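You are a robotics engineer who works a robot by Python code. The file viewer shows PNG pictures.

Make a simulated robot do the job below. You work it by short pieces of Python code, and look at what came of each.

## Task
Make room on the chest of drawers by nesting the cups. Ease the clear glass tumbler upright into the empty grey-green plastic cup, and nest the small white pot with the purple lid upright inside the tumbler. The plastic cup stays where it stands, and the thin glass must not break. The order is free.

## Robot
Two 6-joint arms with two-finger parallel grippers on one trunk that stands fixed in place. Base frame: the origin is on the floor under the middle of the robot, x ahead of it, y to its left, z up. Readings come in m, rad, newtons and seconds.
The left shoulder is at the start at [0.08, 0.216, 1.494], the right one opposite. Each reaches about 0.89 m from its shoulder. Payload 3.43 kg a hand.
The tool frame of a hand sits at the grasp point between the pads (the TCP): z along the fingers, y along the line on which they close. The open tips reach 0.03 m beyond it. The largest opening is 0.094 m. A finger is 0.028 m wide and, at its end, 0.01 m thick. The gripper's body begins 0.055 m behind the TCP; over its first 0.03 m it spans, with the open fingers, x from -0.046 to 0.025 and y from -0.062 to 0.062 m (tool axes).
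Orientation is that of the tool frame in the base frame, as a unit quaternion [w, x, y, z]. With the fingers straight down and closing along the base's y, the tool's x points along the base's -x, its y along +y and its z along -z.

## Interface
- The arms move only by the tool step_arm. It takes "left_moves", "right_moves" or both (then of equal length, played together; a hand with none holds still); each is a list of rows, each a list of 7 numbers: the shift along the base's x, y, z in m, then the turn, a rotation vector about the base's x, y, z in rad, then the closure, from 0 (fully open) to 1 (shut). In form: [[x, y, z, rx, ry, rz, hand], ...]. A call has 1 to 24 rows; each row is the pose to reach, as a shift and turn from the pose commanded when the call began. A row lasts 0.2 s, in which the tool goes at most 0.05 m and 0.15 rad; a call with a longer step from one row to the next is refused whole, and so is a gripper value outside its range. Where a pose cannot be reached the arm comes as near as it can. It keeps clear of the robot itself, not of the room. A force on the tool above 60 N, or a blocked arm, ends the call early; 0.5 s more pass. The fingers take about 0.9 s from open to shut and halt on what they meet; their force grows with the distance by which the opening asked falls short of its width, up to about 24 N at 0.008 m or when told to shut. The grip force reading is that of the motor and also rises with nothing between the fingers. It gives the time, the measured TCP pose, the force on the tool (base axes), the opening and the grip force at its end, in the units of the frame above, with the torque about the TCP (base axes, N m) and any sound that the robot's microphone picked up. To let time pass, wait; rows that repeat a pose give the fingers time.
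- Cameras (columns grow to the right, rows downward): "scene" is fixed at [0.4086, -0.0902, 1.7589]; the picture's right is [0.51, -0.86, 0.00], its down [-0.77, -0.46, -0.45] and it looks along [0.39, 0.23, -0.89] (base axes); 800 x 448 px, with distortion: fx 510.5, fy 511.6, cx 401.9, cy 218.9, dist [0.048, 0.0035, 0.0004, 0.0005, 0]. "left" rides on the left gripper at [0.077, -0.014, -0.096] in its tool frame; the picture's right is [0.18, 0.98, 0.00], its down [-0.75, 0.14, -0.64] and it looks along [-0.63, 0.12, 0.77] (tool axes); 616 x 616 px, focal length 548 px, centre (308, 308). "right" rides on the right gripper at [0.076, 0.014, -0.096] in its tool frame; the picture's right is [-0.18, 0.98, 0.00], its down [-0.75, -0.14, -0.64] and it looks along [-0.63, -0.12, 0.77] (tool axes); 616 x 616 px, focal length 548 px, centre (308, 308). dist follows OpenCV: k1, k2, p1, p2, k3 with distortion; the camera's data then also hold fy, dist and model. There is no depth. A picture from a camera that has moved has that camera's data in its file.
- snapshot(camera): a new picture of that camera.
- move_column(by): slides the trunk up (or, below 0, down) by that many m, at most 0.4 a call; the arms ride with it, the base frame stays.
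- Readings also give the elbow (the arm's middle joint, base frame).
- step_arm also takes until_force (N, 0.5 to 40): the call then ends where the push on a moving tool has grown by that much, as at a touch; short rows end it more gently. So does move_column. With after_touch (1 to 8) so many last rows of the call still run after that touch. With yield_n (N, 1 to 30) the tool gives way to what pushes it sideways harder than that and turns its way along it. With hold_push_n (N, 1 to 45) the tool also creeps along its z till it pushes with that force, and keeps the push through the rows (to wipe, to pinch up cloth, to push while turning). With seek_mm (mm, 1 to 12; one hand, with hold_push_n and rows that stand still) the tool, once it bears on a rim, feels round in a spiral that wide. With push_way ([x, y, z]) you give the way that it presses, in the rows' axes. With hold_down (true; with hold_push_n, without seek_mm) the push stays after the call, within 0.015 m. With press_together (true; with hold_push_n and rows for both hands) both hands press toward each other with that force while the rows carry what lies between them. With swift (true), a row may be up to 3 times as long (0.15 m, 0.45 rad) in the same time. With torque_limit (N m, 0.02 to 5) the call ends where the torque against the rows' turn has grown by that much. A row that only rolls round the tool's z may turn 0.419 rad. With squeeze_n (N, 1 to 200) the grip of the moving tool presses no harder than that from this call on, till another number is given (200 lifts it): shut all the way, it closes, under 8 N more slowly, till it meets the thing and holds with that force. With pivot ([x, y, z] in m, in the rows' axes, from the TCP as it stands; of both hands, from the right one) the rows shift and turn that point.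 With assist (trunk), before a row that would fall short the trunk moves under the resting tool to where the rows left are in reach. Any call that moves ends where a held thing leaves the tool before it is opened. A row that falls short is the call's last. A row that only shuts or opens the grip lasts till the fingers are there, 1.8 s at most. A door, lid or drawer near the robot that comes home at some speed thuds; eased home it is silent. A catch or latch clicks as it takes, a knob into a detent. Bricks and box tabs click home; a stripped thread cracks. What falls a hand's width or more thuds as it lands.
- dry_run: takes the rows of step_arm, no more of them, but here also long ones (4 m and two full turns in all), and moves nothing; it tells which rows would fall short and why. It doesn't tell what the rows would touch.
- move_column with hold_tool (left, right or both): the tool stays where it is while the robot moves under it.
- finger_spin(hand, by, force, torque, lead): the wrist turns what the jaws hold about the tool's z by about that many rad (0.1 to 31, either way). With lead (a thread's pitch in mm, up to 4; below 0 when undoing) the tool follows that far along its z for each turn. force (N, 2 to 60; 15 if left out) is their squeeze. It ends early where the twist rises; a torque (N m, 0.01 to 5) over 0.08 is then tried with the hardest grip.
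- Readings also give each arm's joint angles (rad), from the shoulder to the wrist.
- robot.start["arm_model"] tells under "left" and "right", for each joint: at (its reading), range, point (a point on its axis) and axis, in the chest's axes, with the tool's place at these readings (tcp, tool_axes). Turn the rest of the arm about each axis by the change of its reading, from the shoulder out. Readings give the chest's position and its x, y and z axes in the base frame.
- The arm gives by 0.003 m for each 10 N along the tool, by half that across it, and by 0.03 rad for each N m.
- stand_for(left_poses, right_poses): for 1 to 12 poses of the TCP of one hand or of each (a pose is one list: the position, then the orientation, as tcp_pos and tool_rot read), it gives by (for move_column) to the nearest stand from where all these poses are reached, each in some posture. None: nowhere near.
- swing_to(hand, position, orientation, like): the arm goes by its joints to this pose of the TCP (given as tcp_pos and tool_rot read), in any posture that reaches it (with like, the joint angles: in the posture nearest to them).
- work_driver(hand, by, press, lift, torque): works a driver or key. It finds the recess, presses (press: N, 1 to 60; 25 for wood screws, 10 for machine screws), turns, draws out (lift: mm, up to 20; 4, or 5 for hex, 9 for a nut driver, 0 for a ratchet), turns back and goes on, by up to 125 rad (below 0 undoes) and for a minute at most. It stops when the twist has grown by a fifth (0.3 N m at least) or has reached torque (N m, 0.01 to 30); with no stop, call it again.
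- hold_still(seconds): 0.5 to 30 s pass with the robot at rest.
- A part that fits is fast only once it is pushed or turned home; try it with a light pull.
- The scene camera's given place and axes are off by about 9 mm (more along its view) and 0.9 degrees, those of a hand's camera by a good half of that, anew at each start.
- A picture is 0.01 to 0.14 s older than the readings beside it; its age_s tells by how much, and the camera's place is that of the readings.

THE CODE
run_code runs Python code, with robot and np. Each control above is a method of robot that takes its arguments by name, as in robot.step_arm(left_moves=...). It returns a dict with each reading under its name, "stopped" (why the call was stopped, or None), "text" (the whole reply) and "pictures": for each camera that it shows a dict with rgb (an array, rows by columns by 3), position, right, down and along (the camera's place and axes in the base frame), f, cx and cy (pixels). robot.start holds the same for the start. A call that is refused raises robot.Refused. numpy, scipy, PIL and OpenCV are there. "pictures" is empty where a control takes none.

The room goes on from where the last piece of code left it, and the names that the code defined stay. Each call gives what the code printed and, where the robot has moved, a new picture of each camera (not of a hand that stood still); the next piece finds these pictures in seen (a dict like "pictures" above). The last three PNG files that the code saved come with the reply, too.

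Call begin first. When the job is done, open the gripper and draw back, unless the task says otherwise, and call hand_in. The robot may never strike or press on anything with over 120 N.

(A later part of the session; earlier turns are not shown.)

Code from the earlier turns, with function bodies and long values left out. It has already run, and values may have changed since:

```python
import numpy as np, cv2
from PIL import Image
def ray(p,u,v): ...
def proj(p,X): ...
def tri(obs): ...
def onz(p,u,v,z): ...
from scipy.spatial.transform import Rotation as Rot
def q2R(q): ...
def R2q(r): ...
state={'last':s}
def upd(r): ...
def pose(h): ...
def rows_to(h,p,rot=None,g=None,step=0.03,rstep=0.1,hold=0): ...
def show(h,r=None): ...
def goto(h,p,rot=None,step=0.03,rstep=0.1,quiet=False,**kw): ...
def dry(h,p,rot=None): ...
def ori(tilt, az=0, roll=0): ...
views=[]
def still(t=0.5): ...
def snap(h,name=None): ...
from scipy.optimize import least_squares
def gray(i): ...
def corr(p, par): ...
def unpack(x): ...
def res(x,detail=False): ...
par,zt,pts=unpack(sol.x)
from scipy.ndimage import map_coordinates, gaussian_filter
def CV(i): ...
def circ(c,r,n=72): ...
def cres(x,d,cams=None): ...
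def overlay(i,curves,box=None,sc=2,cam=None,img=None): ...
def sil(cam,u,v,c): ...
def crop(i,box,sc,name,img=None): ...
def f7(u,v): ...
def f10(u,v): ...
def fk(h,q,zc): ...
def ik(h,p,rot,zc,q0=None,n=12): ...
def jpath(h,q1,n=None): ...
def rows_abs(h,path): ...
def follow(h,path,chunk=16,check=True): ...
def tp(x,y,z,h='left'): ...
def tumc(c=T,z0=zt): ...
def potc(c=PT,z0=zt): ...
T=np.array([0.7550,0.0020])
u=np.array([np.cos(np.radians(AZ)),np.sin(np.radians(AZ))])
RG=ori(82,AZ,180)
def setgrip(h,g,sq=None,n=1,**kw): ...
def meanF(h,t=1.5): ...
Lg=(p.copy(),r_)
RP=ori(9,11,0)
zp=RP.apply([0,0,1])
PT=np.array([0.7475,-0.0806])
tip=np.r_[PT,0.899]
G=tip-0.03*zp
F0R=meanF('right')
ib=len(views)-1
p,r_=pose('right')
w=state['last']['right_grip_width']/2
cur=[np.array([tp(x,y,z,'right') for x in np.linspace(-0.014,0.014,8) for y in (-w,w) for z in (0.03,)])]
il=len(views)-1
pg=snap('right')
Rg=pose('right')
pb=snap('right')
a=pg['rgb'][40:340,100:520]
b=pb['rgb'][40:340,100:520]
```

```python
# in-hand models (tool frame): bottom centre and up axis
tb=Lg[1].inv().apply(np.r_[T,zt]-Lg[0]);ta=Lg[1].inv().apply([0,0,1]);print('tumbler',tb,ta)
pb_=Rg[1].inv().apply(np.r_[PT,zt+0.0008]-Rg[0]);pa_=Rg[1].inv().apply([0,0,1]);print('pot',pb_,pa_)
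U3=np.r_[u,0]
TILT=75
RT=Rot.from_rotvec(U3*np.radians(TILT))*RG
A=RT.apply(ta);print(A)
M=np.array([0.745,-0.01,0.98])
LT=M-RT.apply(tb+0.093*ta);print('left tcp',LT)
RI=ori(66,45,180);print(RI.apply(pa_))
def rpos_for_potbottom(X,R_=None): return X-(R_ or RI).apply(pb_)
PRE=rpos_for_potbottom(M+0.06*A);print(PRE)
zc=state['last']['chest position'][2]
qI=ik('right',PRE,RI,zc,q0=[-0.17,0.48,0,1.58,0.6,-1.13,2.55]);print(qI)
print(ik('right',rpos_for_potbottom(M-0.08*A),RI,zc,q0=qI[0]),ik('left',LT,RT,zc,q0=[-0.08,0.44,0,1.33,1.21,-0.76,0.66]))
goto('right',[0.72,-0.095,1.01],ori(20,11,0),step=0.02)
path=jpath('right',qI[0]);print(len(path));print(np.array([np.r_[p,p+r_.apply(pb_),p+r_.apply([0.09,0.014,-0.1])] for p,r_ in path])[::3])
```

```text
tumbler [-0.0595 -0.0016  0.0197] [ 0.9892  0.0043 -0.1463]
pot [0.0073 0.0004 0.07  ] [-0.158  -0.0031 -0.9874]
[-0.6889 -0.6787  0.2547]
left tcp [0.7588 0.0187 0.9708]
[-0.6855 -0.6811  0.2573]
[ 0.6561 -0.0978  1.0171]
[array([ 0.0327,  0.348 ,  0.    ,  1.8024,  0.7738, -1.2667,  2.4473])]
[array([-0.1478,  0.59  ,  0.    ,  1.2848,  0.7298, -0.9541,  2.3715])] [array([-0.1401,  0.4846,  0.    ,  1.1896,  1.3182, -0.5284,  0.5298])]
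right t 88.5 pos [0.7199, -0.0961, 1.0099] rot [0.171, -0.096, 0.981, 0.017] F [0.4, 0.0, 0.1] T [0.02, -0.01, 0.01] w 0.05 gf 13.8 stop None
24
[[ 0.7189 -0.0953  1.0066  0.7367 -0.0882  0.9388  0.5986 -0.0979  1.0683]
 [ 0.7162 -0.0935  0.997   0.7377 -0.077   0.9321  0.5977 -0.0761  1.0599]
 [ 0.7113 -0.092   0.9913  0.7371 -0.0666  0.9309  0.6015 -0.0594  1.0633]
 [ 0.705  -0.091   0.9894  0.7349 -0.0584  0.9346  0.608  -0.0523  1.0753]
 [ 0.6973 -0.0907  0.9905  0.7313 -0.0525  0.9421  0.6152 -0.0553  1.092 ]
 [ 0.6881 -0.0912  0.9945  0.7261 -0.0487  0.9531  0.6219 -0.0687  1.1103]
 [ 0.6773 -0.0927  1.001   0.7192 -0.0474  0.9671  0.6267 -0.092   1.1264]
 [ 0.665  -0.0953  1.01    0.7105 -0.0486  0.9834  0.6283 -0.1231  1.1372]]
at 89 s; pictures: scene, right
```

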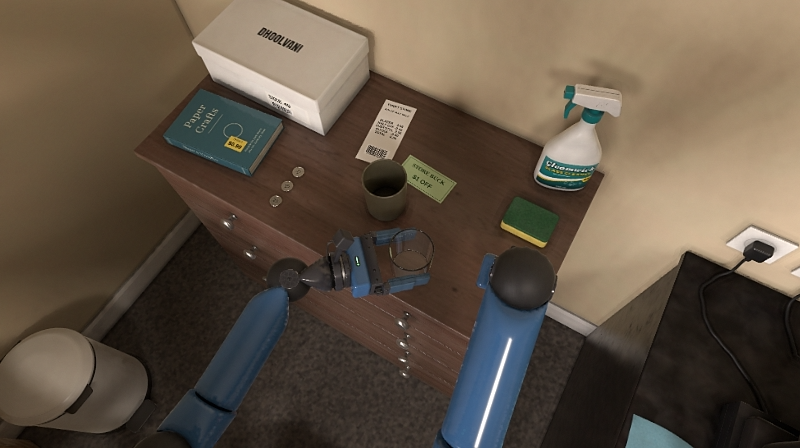

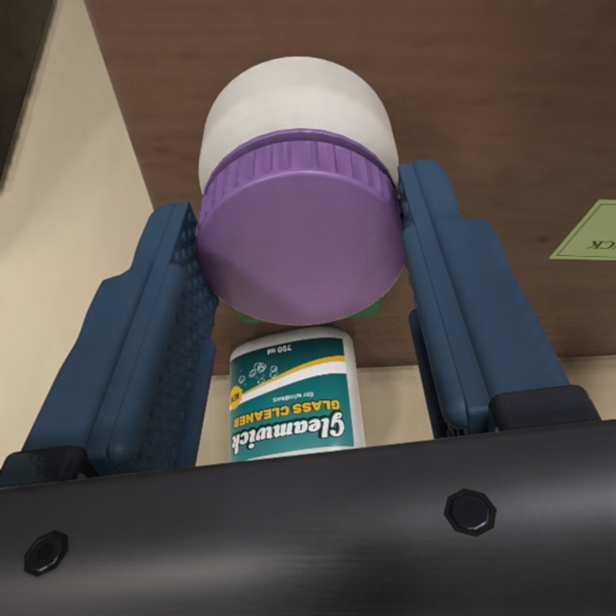

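```python
follow('right',path,chunk=12)
```

```text
right t 91.5 pos [0.7007, -0.0915, 0.9896] rot [0.116, 0.482, 0.799, 0.341] F [-0.1, -1.2, -0.9] T [0.05, 0.0, 0.0] w 0.05 gf 13.9 stop None
[-0.07, 0.576, 0.0, 1.564, 0.408, -1.511, 1.265]
right t 94.3 pos [0.6549, -0.0959, 1.0167] rot [-0.211, 0.775, 0.32, 0.502] F [-0.6, -0.4, 0.3] T [-0.02, 0.03, 0.03] w 0.05 gf 13.8 stop None
[0.031, 0.347, 0.0, 1.808, 0.771, -1.272, 2.454]
at 94 s; pictures: scene, right
```

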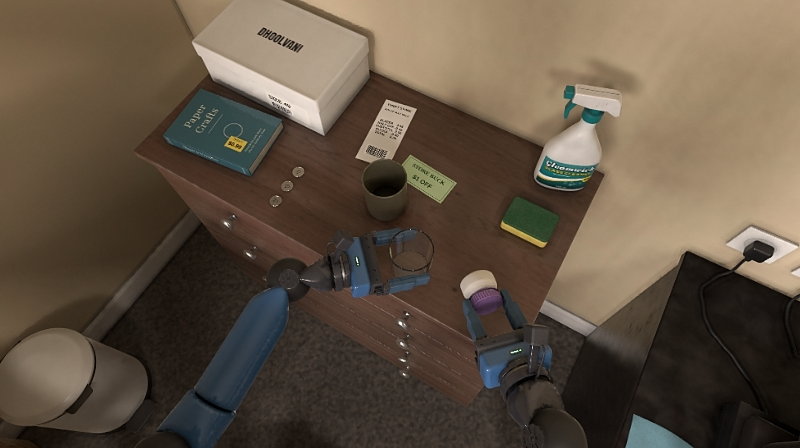

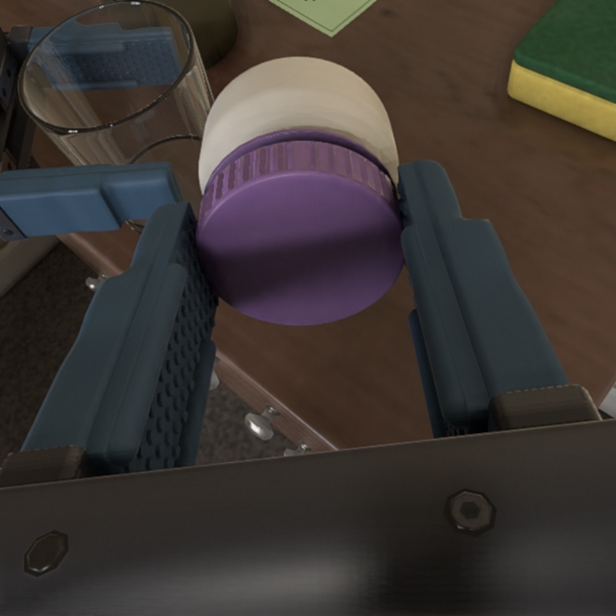

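```python
goto('left',LT,RG,step=0.015)
goto('left',LT,Rot.from_rotvec(U3*np.radians(38))*RG,rstep=0.06)
pa=snap('left');show('left')
d=np.abs(pa['rgb'][250:340,180:520].astype(float)-views[22]['rgb'][250:340,180:520]).mean()
Image.fromarray(np.vstack([views[22]['rgb'][50:350,140:580],pa['rgb'][50:350,140:580]])).resize((880,1200),Image.BICUBIC).save('a.png')
dry('left',LT,RT)
```

```text
left t 96.3 pos [0.7593, 0.0179, 0.9705] rot [0.251, 0.697, -0.29, 0.606] F [-0.5, 0.0, -2.5] T [0.02, 0.04, 0.01] w 0.0793 gf 6.1 stop None
left t 99.1 pos [0.7576, 0.0196, 0.9707] rot [0.011, 0.576, -0.47, 0.669] F [0.2, 0.0, -3.2] T [0.0, 0.02, 0.02] w 0.0793 gf 6.1 stop None
view 28 left [0.6672 0.0488 1.0484]
left t 99.6 pos [0.7576, 0.0198, 0.9707] rot [0.011, 0.576, -0.47, 0.669] F [0.2, 0.6, -3.2] T [0.03, 0.05, 0.0] w 0.0793 gf 6.1 stop None
every row is in reach
at 100 s; pictures: scene, left, a.png
```

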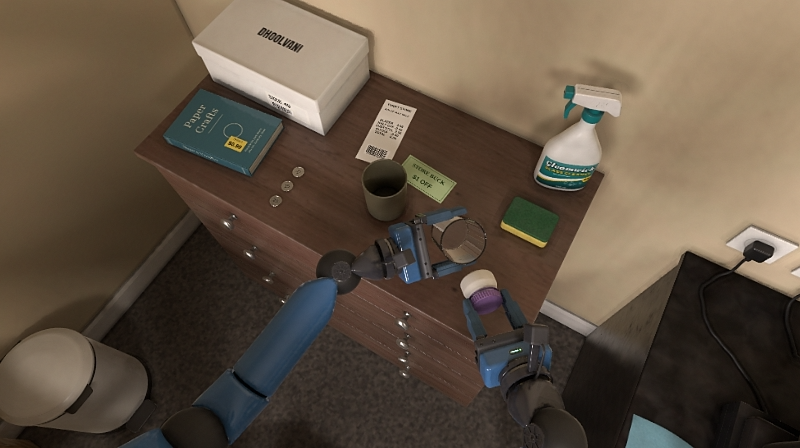

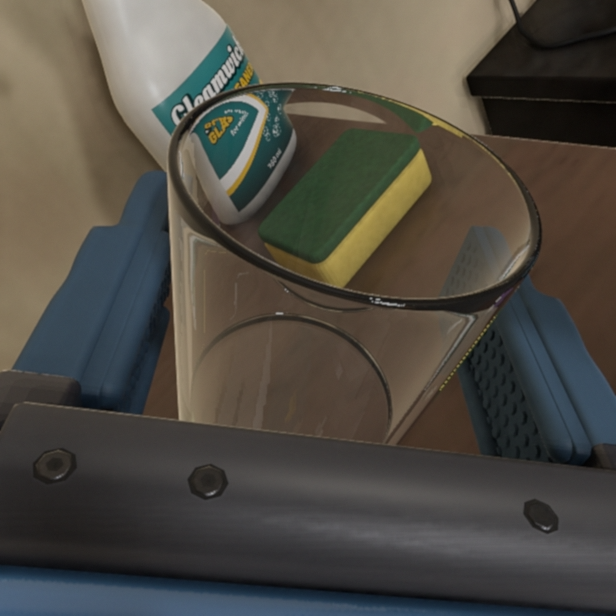

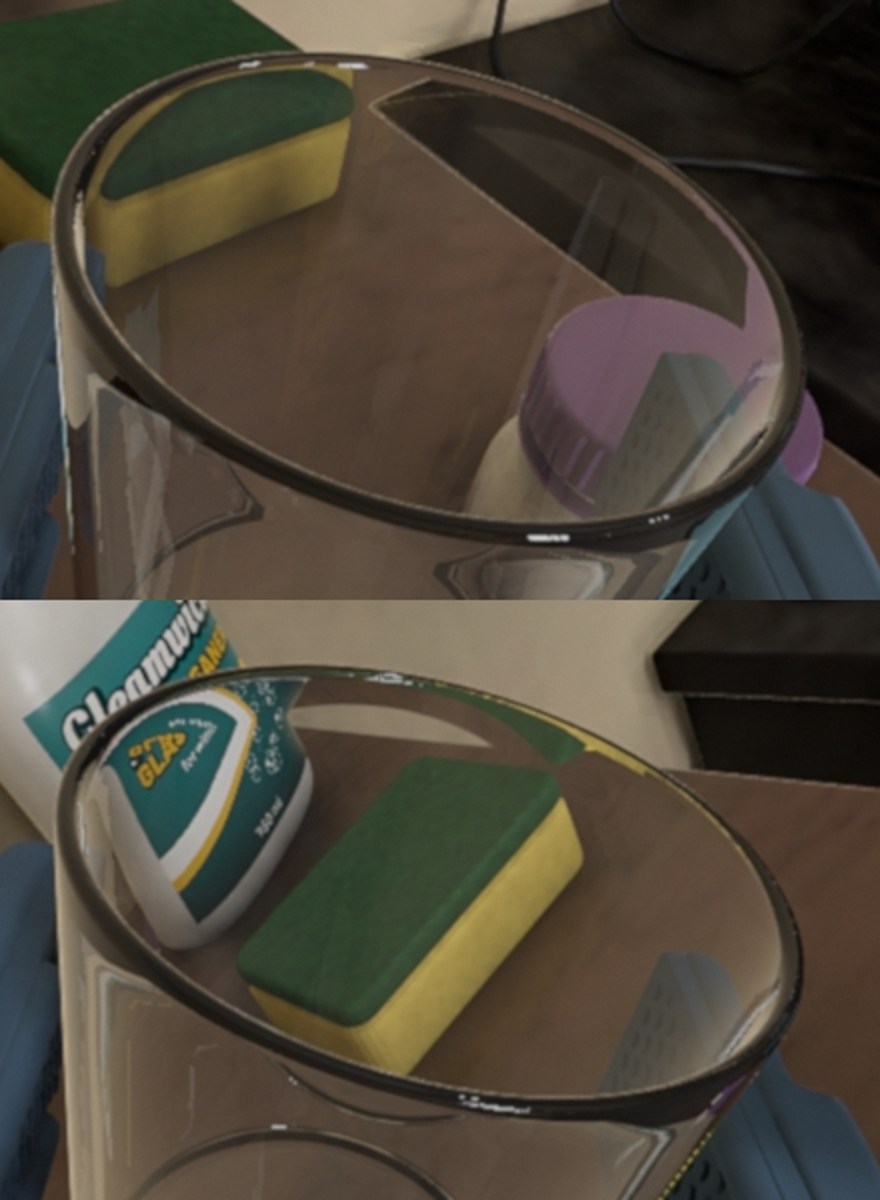

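```python
def circ3(c,a,r,n=72):
    a=np.array(a)/np.linalg.norm(a);e1=np.cross(a,[0.3,0.9,0.1]);e1/=np.linalg.norm(e1);e2=np.cross(a,e1)
    t=np.linspace(0,2*np.pi,n,endpoint=False)
    return np.array(c)+r*(np.outer(np.cos(t),e1)+np.outer(np.sin(t),e2))
def fitcirc(cam,uvs,c0,a0,r):
    a0=np.array(a0);e1=np.cross(a0,[0.3,0.9,0.1]);e1/=np.linalg.norm(e1);e2=np.cross(a0,e1)
    def un(x):
        a=a0+x[3]*e1+x[4]*e2;return np.array(c0)+x[:3],a/np.linalg.norm(a)
    uvs=np.array(uvs,float)
    def f(x):
        c,a=un(x);P=proj(cam,circ3(c,a,r,360));Q=np.roll(P,-1,0);out=[]
        for w in uvs:
            k=np.argmin(np.linalg.norm((P+Q)/2-w,axis=1));t=Q[k]-P[k];t/=np.linalg.norm(t)
            out.append(t[0]*(w-P[k])[1]-t[1]*(w-P[k])[0])
        return np.r_[out,x[:3]/0.03,x[3:]/0.3]
    so=least_squares(f,np.zeros(5),x_scale=[.001,.001,.001,.02,.02],loss='soft_l1')
    return (*un(so.x),so.fun[:-5])
def totool(v,c,a):
    r_=q2R(v['q']);return r_.inv().apply(c-v['tcp']),r_.inv().apply(a)
def rimfit(i,uvs,r=0.0396):
    v=views[i];r_=q2R(v['q'])
    c,a,e=fitcirc(CV(i),uvs,v['tcp']+r_.apply(tb+0.093*ta),r_.apply(ta),r)
    ct,at=totool(v,c,a);print(i,'world',c,a,'tool',ct,at,'res',e.round(1));return c,a,ct,at
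g=lambda L,o=0:[(140+x/2,50+(y-o)/2) for x,y in L]
_=rimfit(22,g([(52,230),(100,112),(200,62),(300,51),(450,70),(600,122),(720,205),(790,305),(805,370),(780,455),(690,525),(560,545),(400,525),(250,478),(130,405)]))
_=rimfit(28,g([(55,820),(100,722),(200,675),(300,663),(450,680),(600,732),(720,812),(785,900),(802,965),(780,1040),(690,1108),(560,1122),(400,1097),(250,1047),(130,968)],600))
```

```text
22 world [0.7545 0.0014 0.9648] [-0.0057  0.0169  0.9998] tool [ 0.0332 -0.0003  0.0053] [ 0.9862 -0.004  -0.1653] res [-3.6  0.3  1.  -0.1 -1.4  0.2  0.6 -0.4 -0.3  0.2  1.6 -1.4 -3.2  0.8  4.8]
28 world [ 0.7527 -0.0029  0.9956] [-0.4244 -0.4442  0.789 ] tool [0.0331 0.0001 0.0082] [ 0.9927 -0.0022 -0.1205] res [-0.3  0.2 -0.2 -0.2 -0.1  0.7  0.8 -0.8 -0.7  0.3  3.3 -0.3 -3.1 -0.2  1.7]
at 100 s; pictures: none, as the robot has not moved
```

```python
still(3)
p1=snap('left')
goto('left',LT,RT,rstep=0.05)
p2=snap('left');i2=len(views)-1;show('left')
still(2)
p3=snap('left');i3=len(views)-1
Image.fromarray(np.vstack([p['rgb'][60:340,140:580] for p in (p1,p2,p3)])).resize((880,1680),Image.BICUBIC).save('a.png')
pr=snap('right');ir=len(views)-1
```

```text
view 29 left [0.6672 0.0488 1.0484]
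left t 106.2 pos [0.7588, 0.0186, 0.9709] rot [-0.225, 0.402, -0.599, 0.655] F [-0.5, 0.3, -2.8] T [-0.03, 0.08, 0.02] w 0.0793 gf 6.4 stop None
view 30 left [0.6424 0.0208 1.0073]
left t 106.7 pos [0.7588, 0.0188, 0.971] rot [-0.225, 0.402, -0.599, 0.655] F [0.8, 0.1, -1.8] T [-0.06, 0.06, -0.02] w 0.0793 gf 6.6 stop None
view 31 left [0.6423 0.0208 1.0073]
view 32 right [ 0.6273 -0.1478  1.1276]
at 110 s; pictures: scene, left, a.png
```

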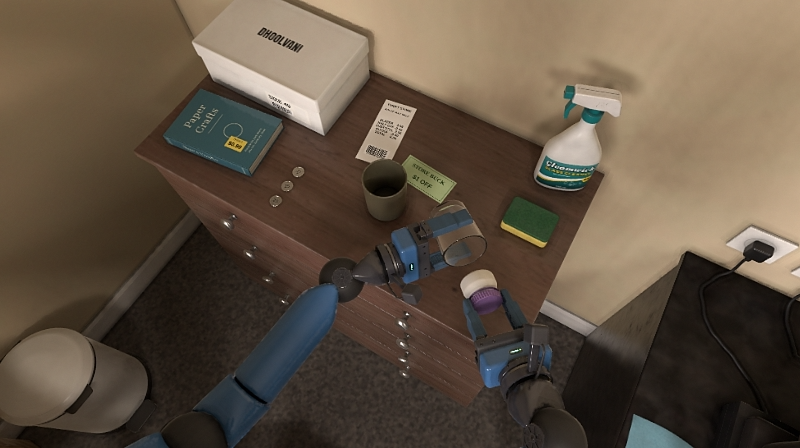

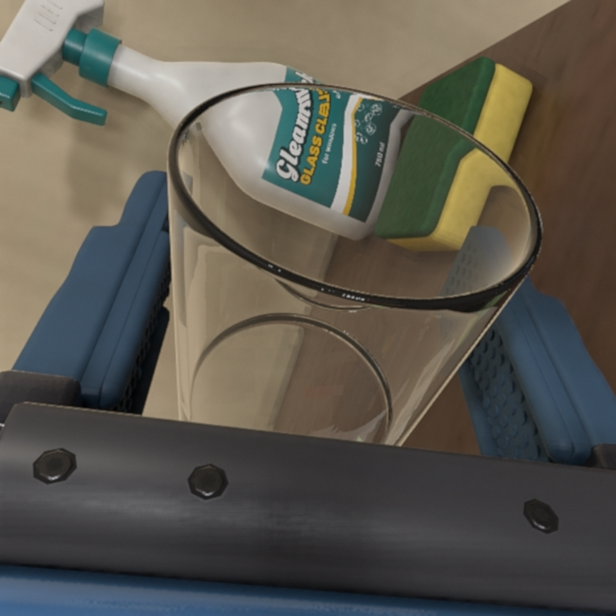

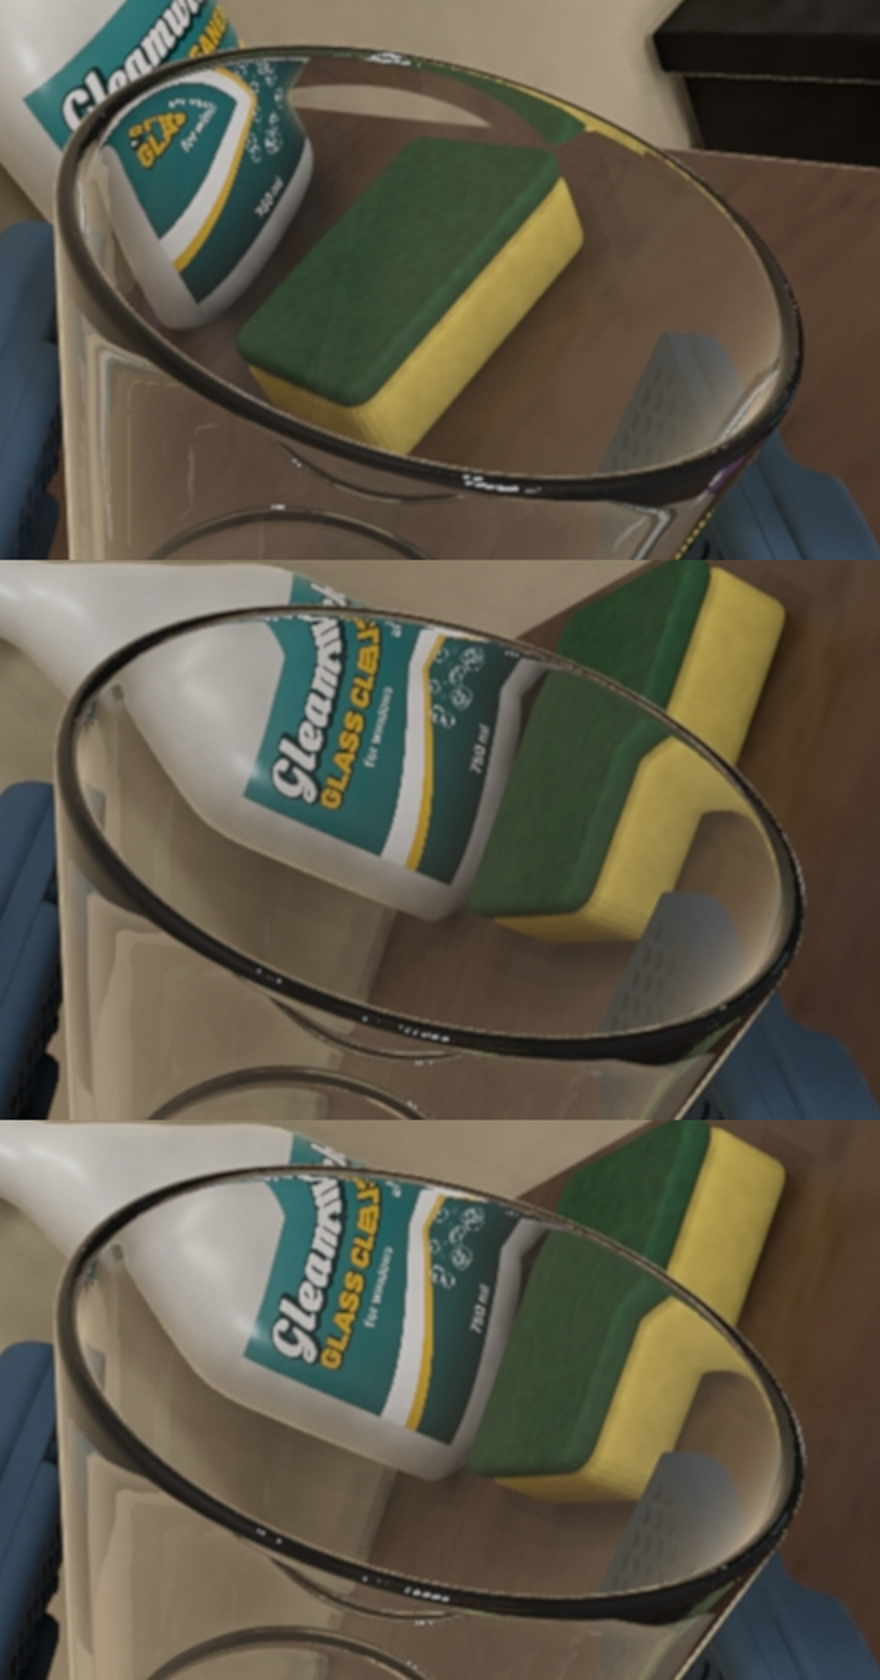

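```python
def ridge_pts(i,c,a,r,span=9,n=90,cam=None,img=None):
    cam=cam or CV(i);G_=gaussian_filter((views[i]['rgb'] if img is None else img).astype(float).mean(2),0.8)
    P=proj(cam,circ3(c,a,r,n));Tn=np.roll(P,-1,0)-np.roll(P,1,0);Tn/=np.linalg.norm(Tn,axis=1)[:,None];N=np.c_[Tn[:,1],-Tn[:,0]]
    ts=np.arange(-span-5,span+5.01,0.25);out=[]
    for p,nn in zip(P,N):
        if not(8<p[0]<G_.shape[1]-8 and 8<p[1]<G_.shape[0]-8): continue
        pr=np.log(map_coordinates(G_,[p[1]+ts*nn[1]-0.5,p[0]+ts*nn[0]-0.5],order=1,mode='nearest')+10)
        sc=np.minimum(pr[:-40],pr[40:])-gaussian_filter(pr,3)[20:-20]
        k=np.argmax(sc)
        if sc[k]>0.15: out.append(p+ts[20+k]*nn)
    return np.array(out)
def autorim(i,c,a,r=0.0387,spans=(9,5,3)):
    for sp in spans:
        uv=ridge_pts(i,c,a,r,sp);c,a,e=fitcirc(CV(i),uv,c,a,r)
    return c,a,len(uv),np.median(np.abs(e))
for i in (21,22,29,31):
    v=views[i];r_=q2R(v['q'])
    c0,a0=([0.0332,-0.0003,0.0053],[0.9862,-0.004,-0.1653]) if i<25 else ([0.0331,0.0001,0.0082],[0.9927,-0.0022,-0.1205])
    c,a,n,e=autorim(i,v['tcp']+r_.apply(c0),r_.apply(a0));print(i,c,a,n,round(e,2),*totool(v,c,a))
Image.fromarray(overlay(31,[circ3(c,a,0.0387),circ3(c-0.093*a,a,0.0345)],(140,60,580,460),3)).save('a.png')
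```

```text
21 [0.755  0.0006 0.9501] [0.0011 0.0099 1.    ] 52 0.63 [ 0.0332 -0.0001  0.007 ] [ 0.9883 -0.0035 -0.1525]
22 [0.7542 0.0005 0.9651] [0.016  0.0356 0.9992] 57 0.62 [0.0335 0.0006 0.0056] [ 0.9861 -0.0325 -0.1631]
29 [ 0.7522 -0.003   0.9956] [-0.4122 -0.4546  0.7896] 70 0.66 [0.0332 0.0004 0.0079] [ 0.9945 -0.0034 -0.1046]
31 [ 0.7466 -0.0115  0.978 ] [-0.6566 -0.7068  0.2631] 73 0.76 [0.0323 0.001  0.0083] [ 0.9943 -0.0032 -0.1067]
at 110 s; pictures: a.png
```

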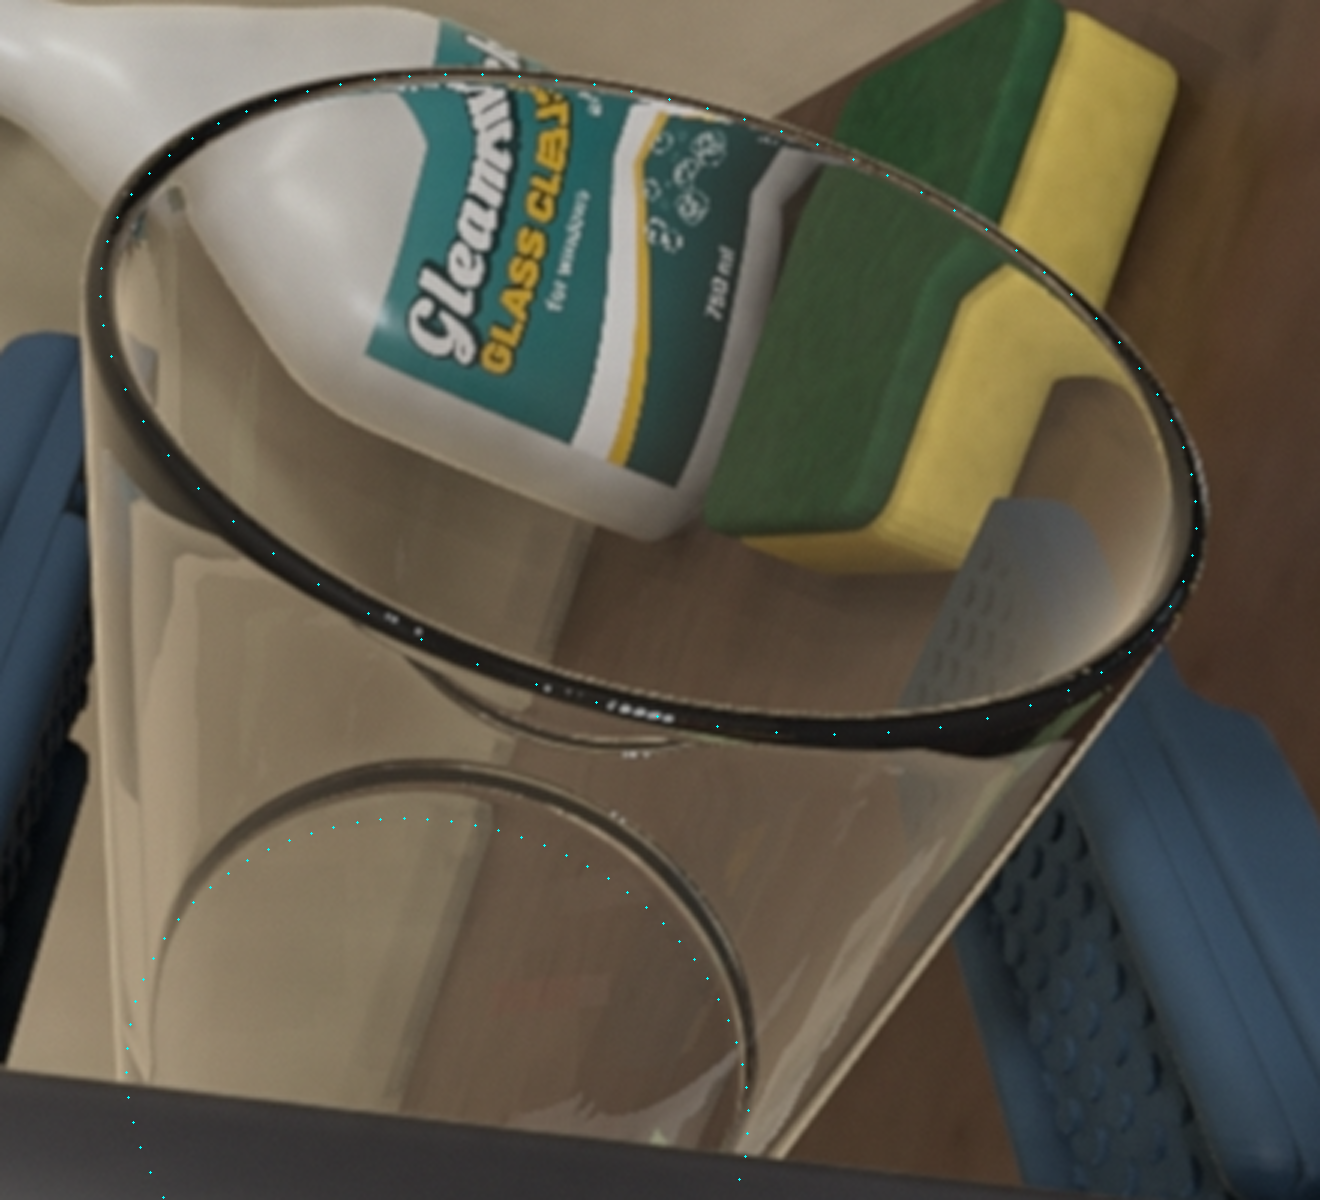

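```python
tc=np.array([0.0325,0.0008,0.0085]);ta=np.array([0.9944,-0.001,-0.104]);ta/=np.linalg.norm(ta)
def tum():
    p,r_=pose('left');return p+r_.apply(tc),r_.apply(ta)
def pot():
    p,r_=pose('right');return p+r_.apply(pb_),r_.apply(pa_)
M,A=tum();print(M,A,np.degrees(np.arctan2(-A[1],-A[0])))
RI=ori(66,46.5,180);print(RI.apply(pa_))
goto('right',rpos_for_potbottom(M+0.012*A),RI,step=0.01,until_force=4)
def frame():
    M,A=tum();e1=np.cross([0,0,1],A);e1/=np.linalg.norm(e1);e2=np.cross(A,e1);return M,A,e1,e2
def rel(X):
    M,A,e1,e2=frame();return np.array([(X-M)@A,(X-M)@e1,(X-M)@e2])
def both():
    pl=snap('left');il=len(views)-1;pr=snap('right');ir=len(views)-1
    M,A=tum();B,a=pot()
    cur=[circ3(M,A,0.0387),circ3(B+0.0523*a,a,0.0257),circ3(B+0.005*a,a,0.0283),circ3(B,a,0.025)]
    Image.fromarray(overlay(il,cur,(100,0,616,460),2)).save('a.png')
    Image.fromarray(overlay(ir,cur,(100,0,520,350),3)).save('b.png')
    print('pot bottom rel',rel(B))
both()
```

```text
[ 0.7466 -0.0117  0.9782] [-0.6551 -0.7091  0.2609] 47.268556267847444
[-0.6674 -0.6988  0.2573]
right t 111.9 pos [0.6919, -0.0692, 1.0035] rot [-0.215, 0.771, 0.329, 0.501] F [0.4, 0.5, -0.9] T [-0.03, 0.01, -0.02] w 0.05 gf 14.2 stop None
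view 33 left [0.6424 0.0208 1.0073]
view 34 right [ 0.6624 -0.1197  1.1129]
pot bottom rel [0.0115 0.0016 0.0004]
at 113 s; pictures: scene, right, a.png, b.png
```

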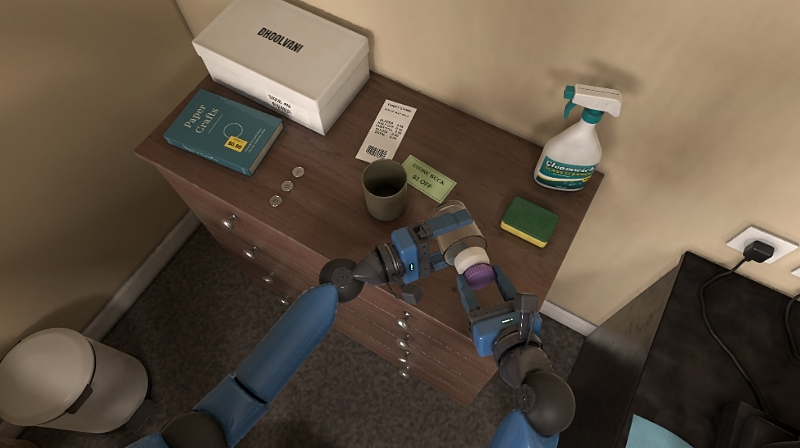

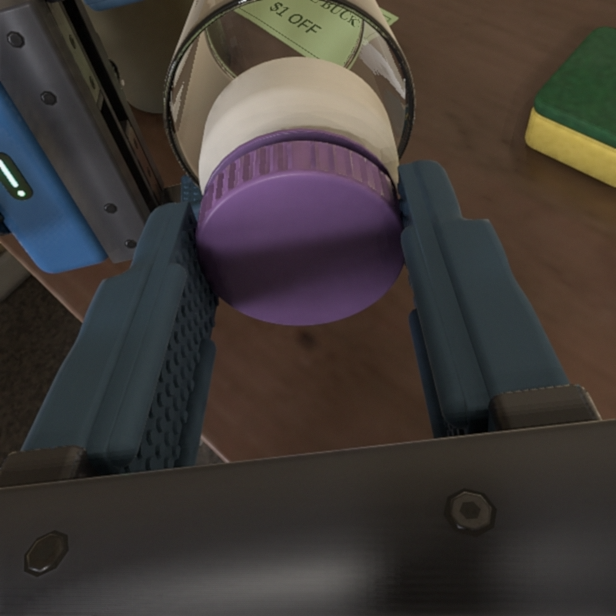

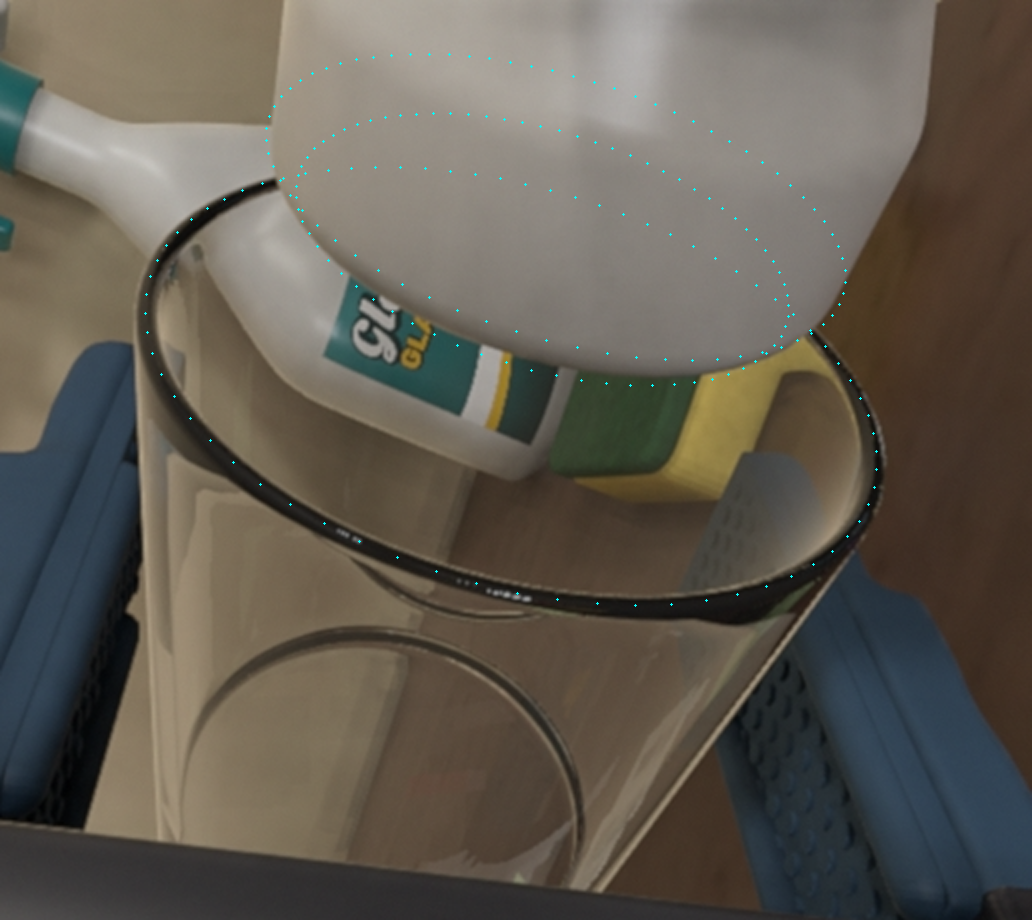

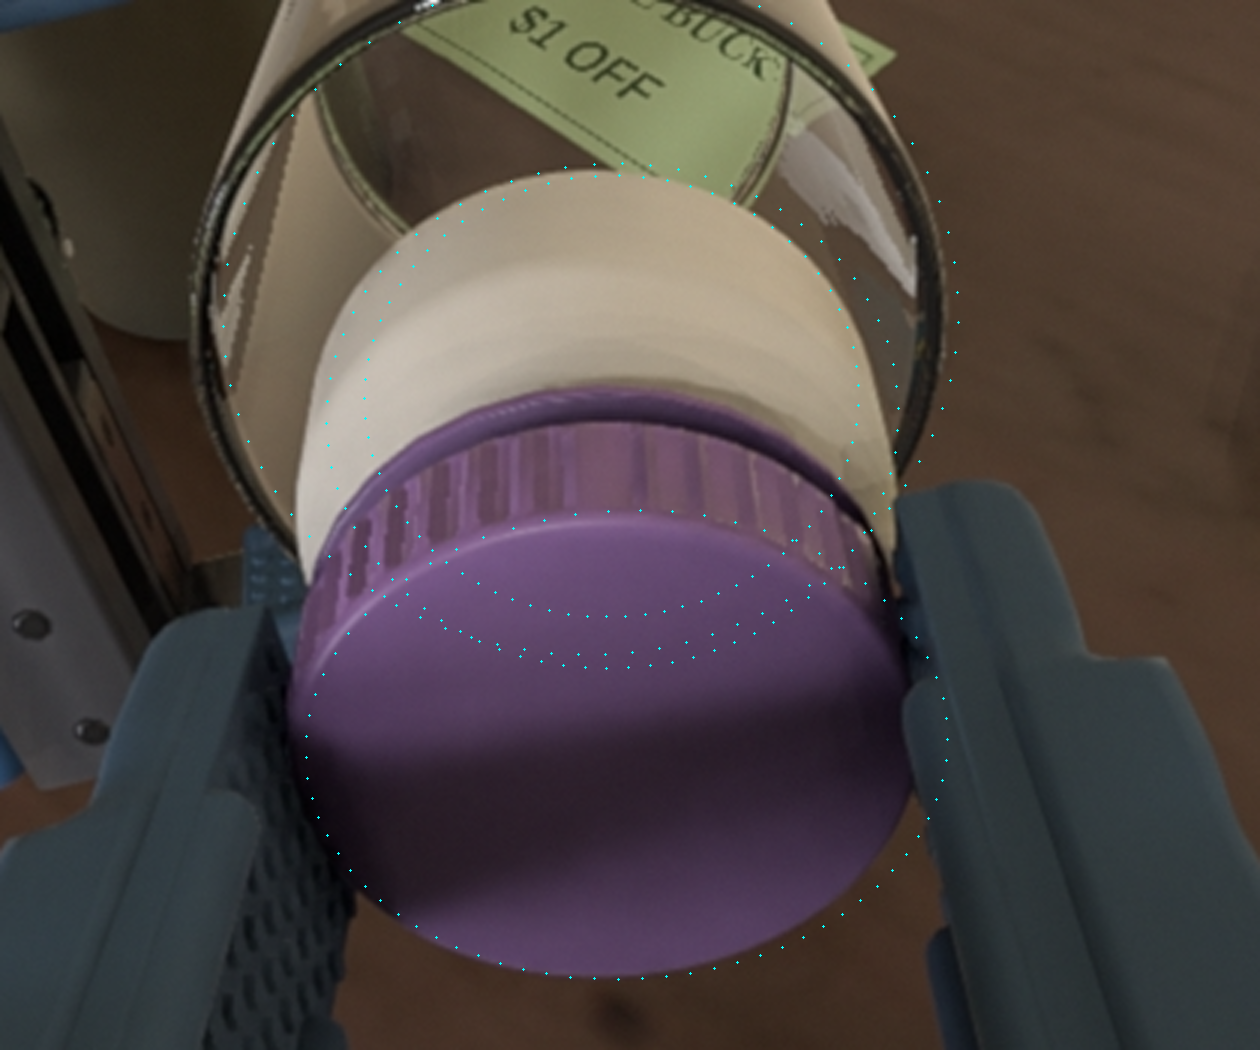

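```python
M,A,e1,e2=frame();print(e1,e2)
goto('right',rpos_for_potbottom(M-0.034*A-0.002*e2),RI,step=0.005,until_force=3)
still();print(rel(pot()[0]))
goto('right',rpos_for_potbottom(M-0.035*A-0.0055*e2),RI,step=0.001,until_force=2)
print(meanF('right'),meanF('left',0.5))
both()
print([rel(tp(x,y,0.03,'right')) for x in (-0.014,0.014) for y in (-0.035,0.035)])
```

```text
[ 0.7345 -0.6786  0.    ] [0.177  0.1916 0.9654]
right t 115.5 pos [0.7209, -0.0357, 0.9899] rot [-0.215, 0.772, 0.332, 0.497] F [0.5, 0.0, -0.1] T [0.0, 0.0, 0.02] w 0.05 gf 13.9 stop None
[-0.0331 -0.0013 -0.0019]
right t 117.3 pos [0.7221, -0.0364, 0.986] rot [-0.214, 0.769, 0.334, 0.501] F [0.8, -0.2, -0.3] T [0.0, 0.02, 0.05] w 0.05 gf 13.7 stop None
[ 0.16  0.08 -0.41] [-0.06  0.05 -2.32]
view 35 left [0.6424 0.0208 1.0073]
view 36 right [ 0.6934 -0.0858  1.0955]
pot bottom rel [-0.0345 -0.0002 -0.0051]
[array([ 0.008 , -0.036 , -0.0201]), array([ 0.0087,  0.034 , -0.0199]), array([ 0.0037, -0.036 ,  0.0076]), array([0.0044, 0.034 , 0.0078])]
at 120 s; pictures: scene, right, a.png, b.png
```

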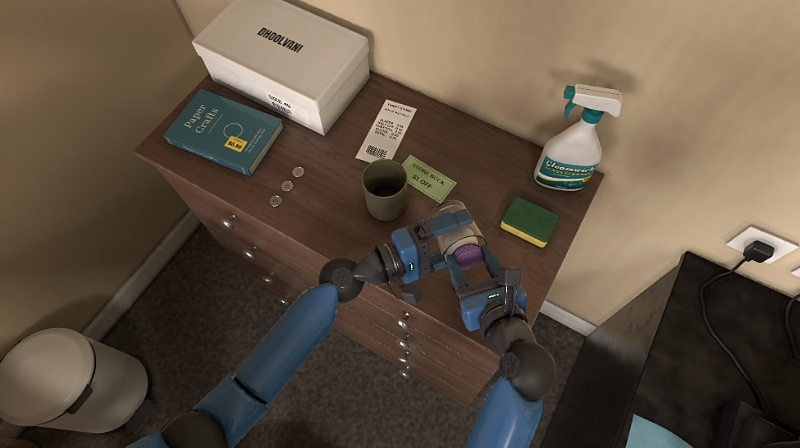

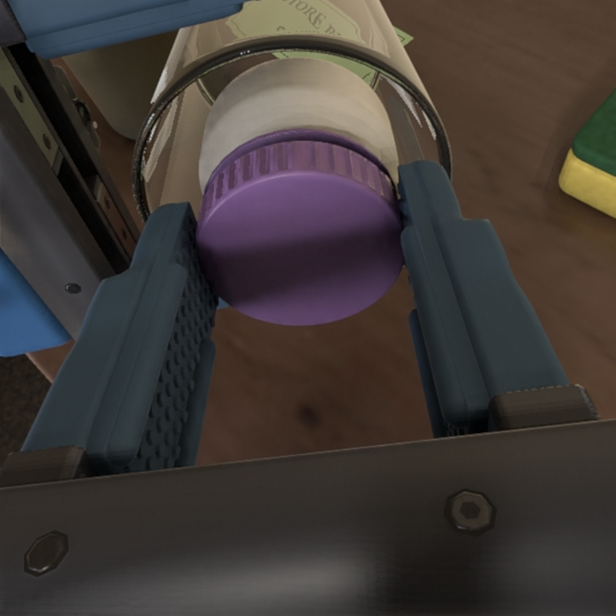

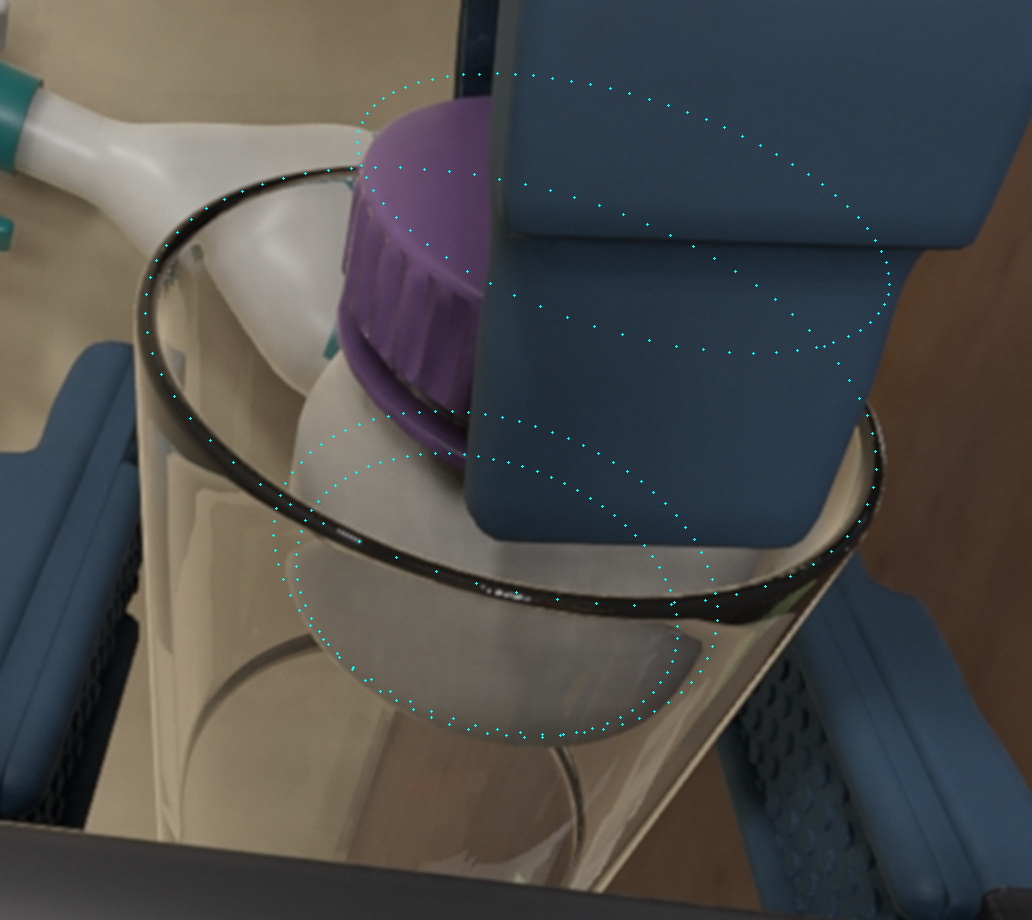

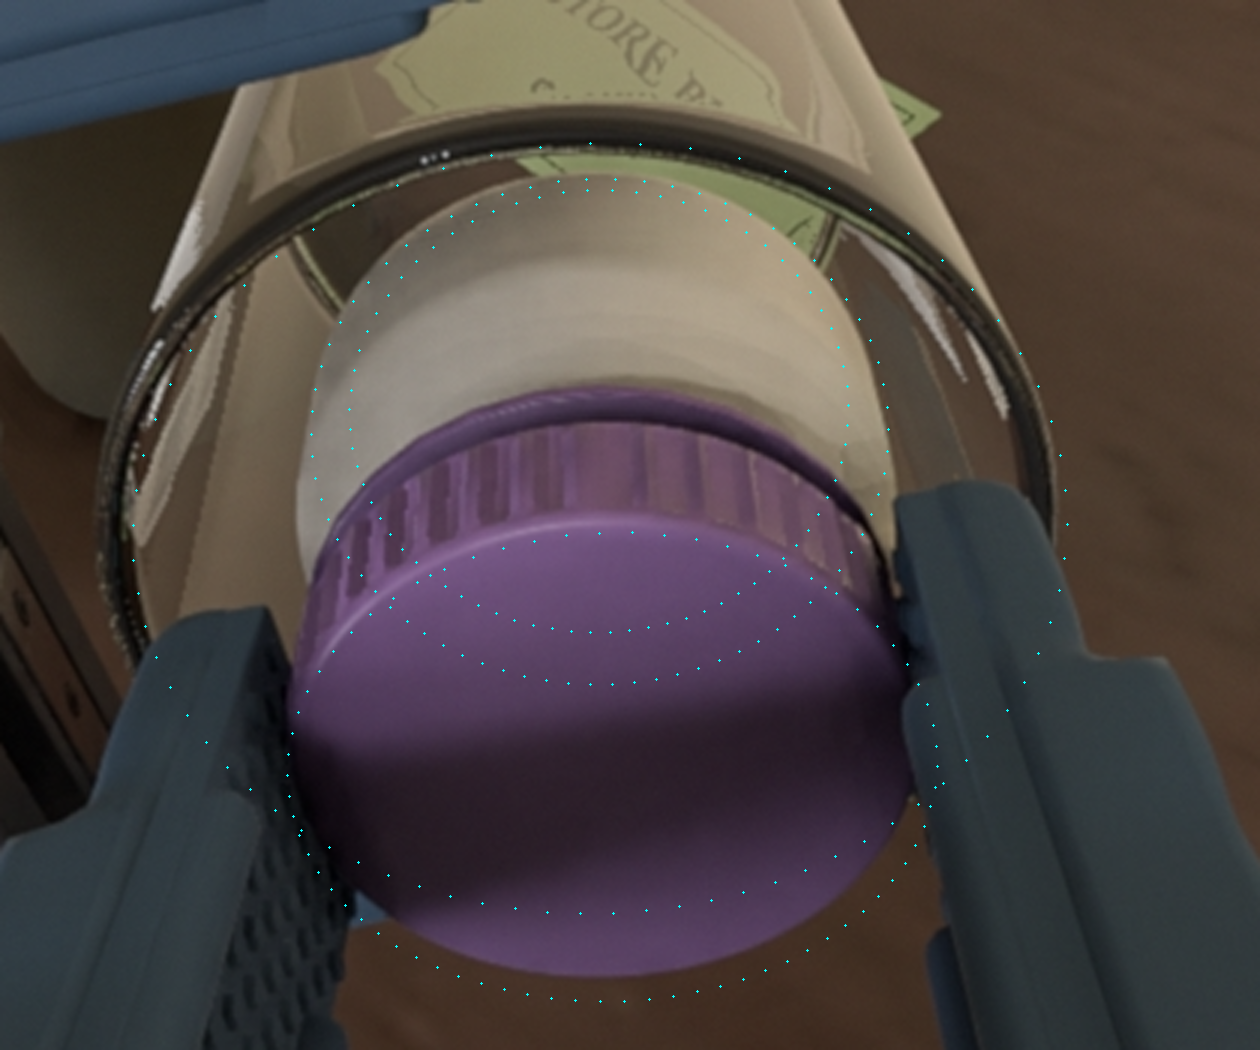

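```python
p,r_=pose('right')
r=upd(robot.step_arm(right_moves=[[*(-0.0005*k*e2),0,0,0,1.0] for k in (1,2,3,4)],until_force=1.5));show('right')
print(meanF('right'),rel(pot()[0]))
setgrip('right',0.37,n=3)
print(meanF('left'))
both()
```

```text
right t 122.0 pos [0.721, -0.0361, 0.9852] rot [-0.214, 0.769, 0.334, 0.502] F [-0.1, 0.6, 0.1] T [-0.01, -0.03, 0.0] w 0.05 gf 14.4 stop stopped in row 4 (right hand): the force on the tool changed by as much as was asked; the commanded pose now lies on the row's line, as far along as the tool got
[0.08 0.37 0.51] [-0.0343 -0.0012 -0.0059]
right t 124.7 pos [0.7223, -0.0369, 0.9853] rot [-0.214, 0.769, 0.334, 0.501] F [0.0, -0.5, 0.2] T [0.02, 0.02, 0.0] w 0.059 gf 0.1 stop None
[ 0.21 -0.11 -2.9 ]
view 37 left [0.6424 0.0208 1.0072]
view 38 right [ 0.6921 -0.0873  1.0945]
pot bottom rel [-0.0345  0.0002 -0.0059]
at 127 s; pictures: scene, right, a.png, b.png
```

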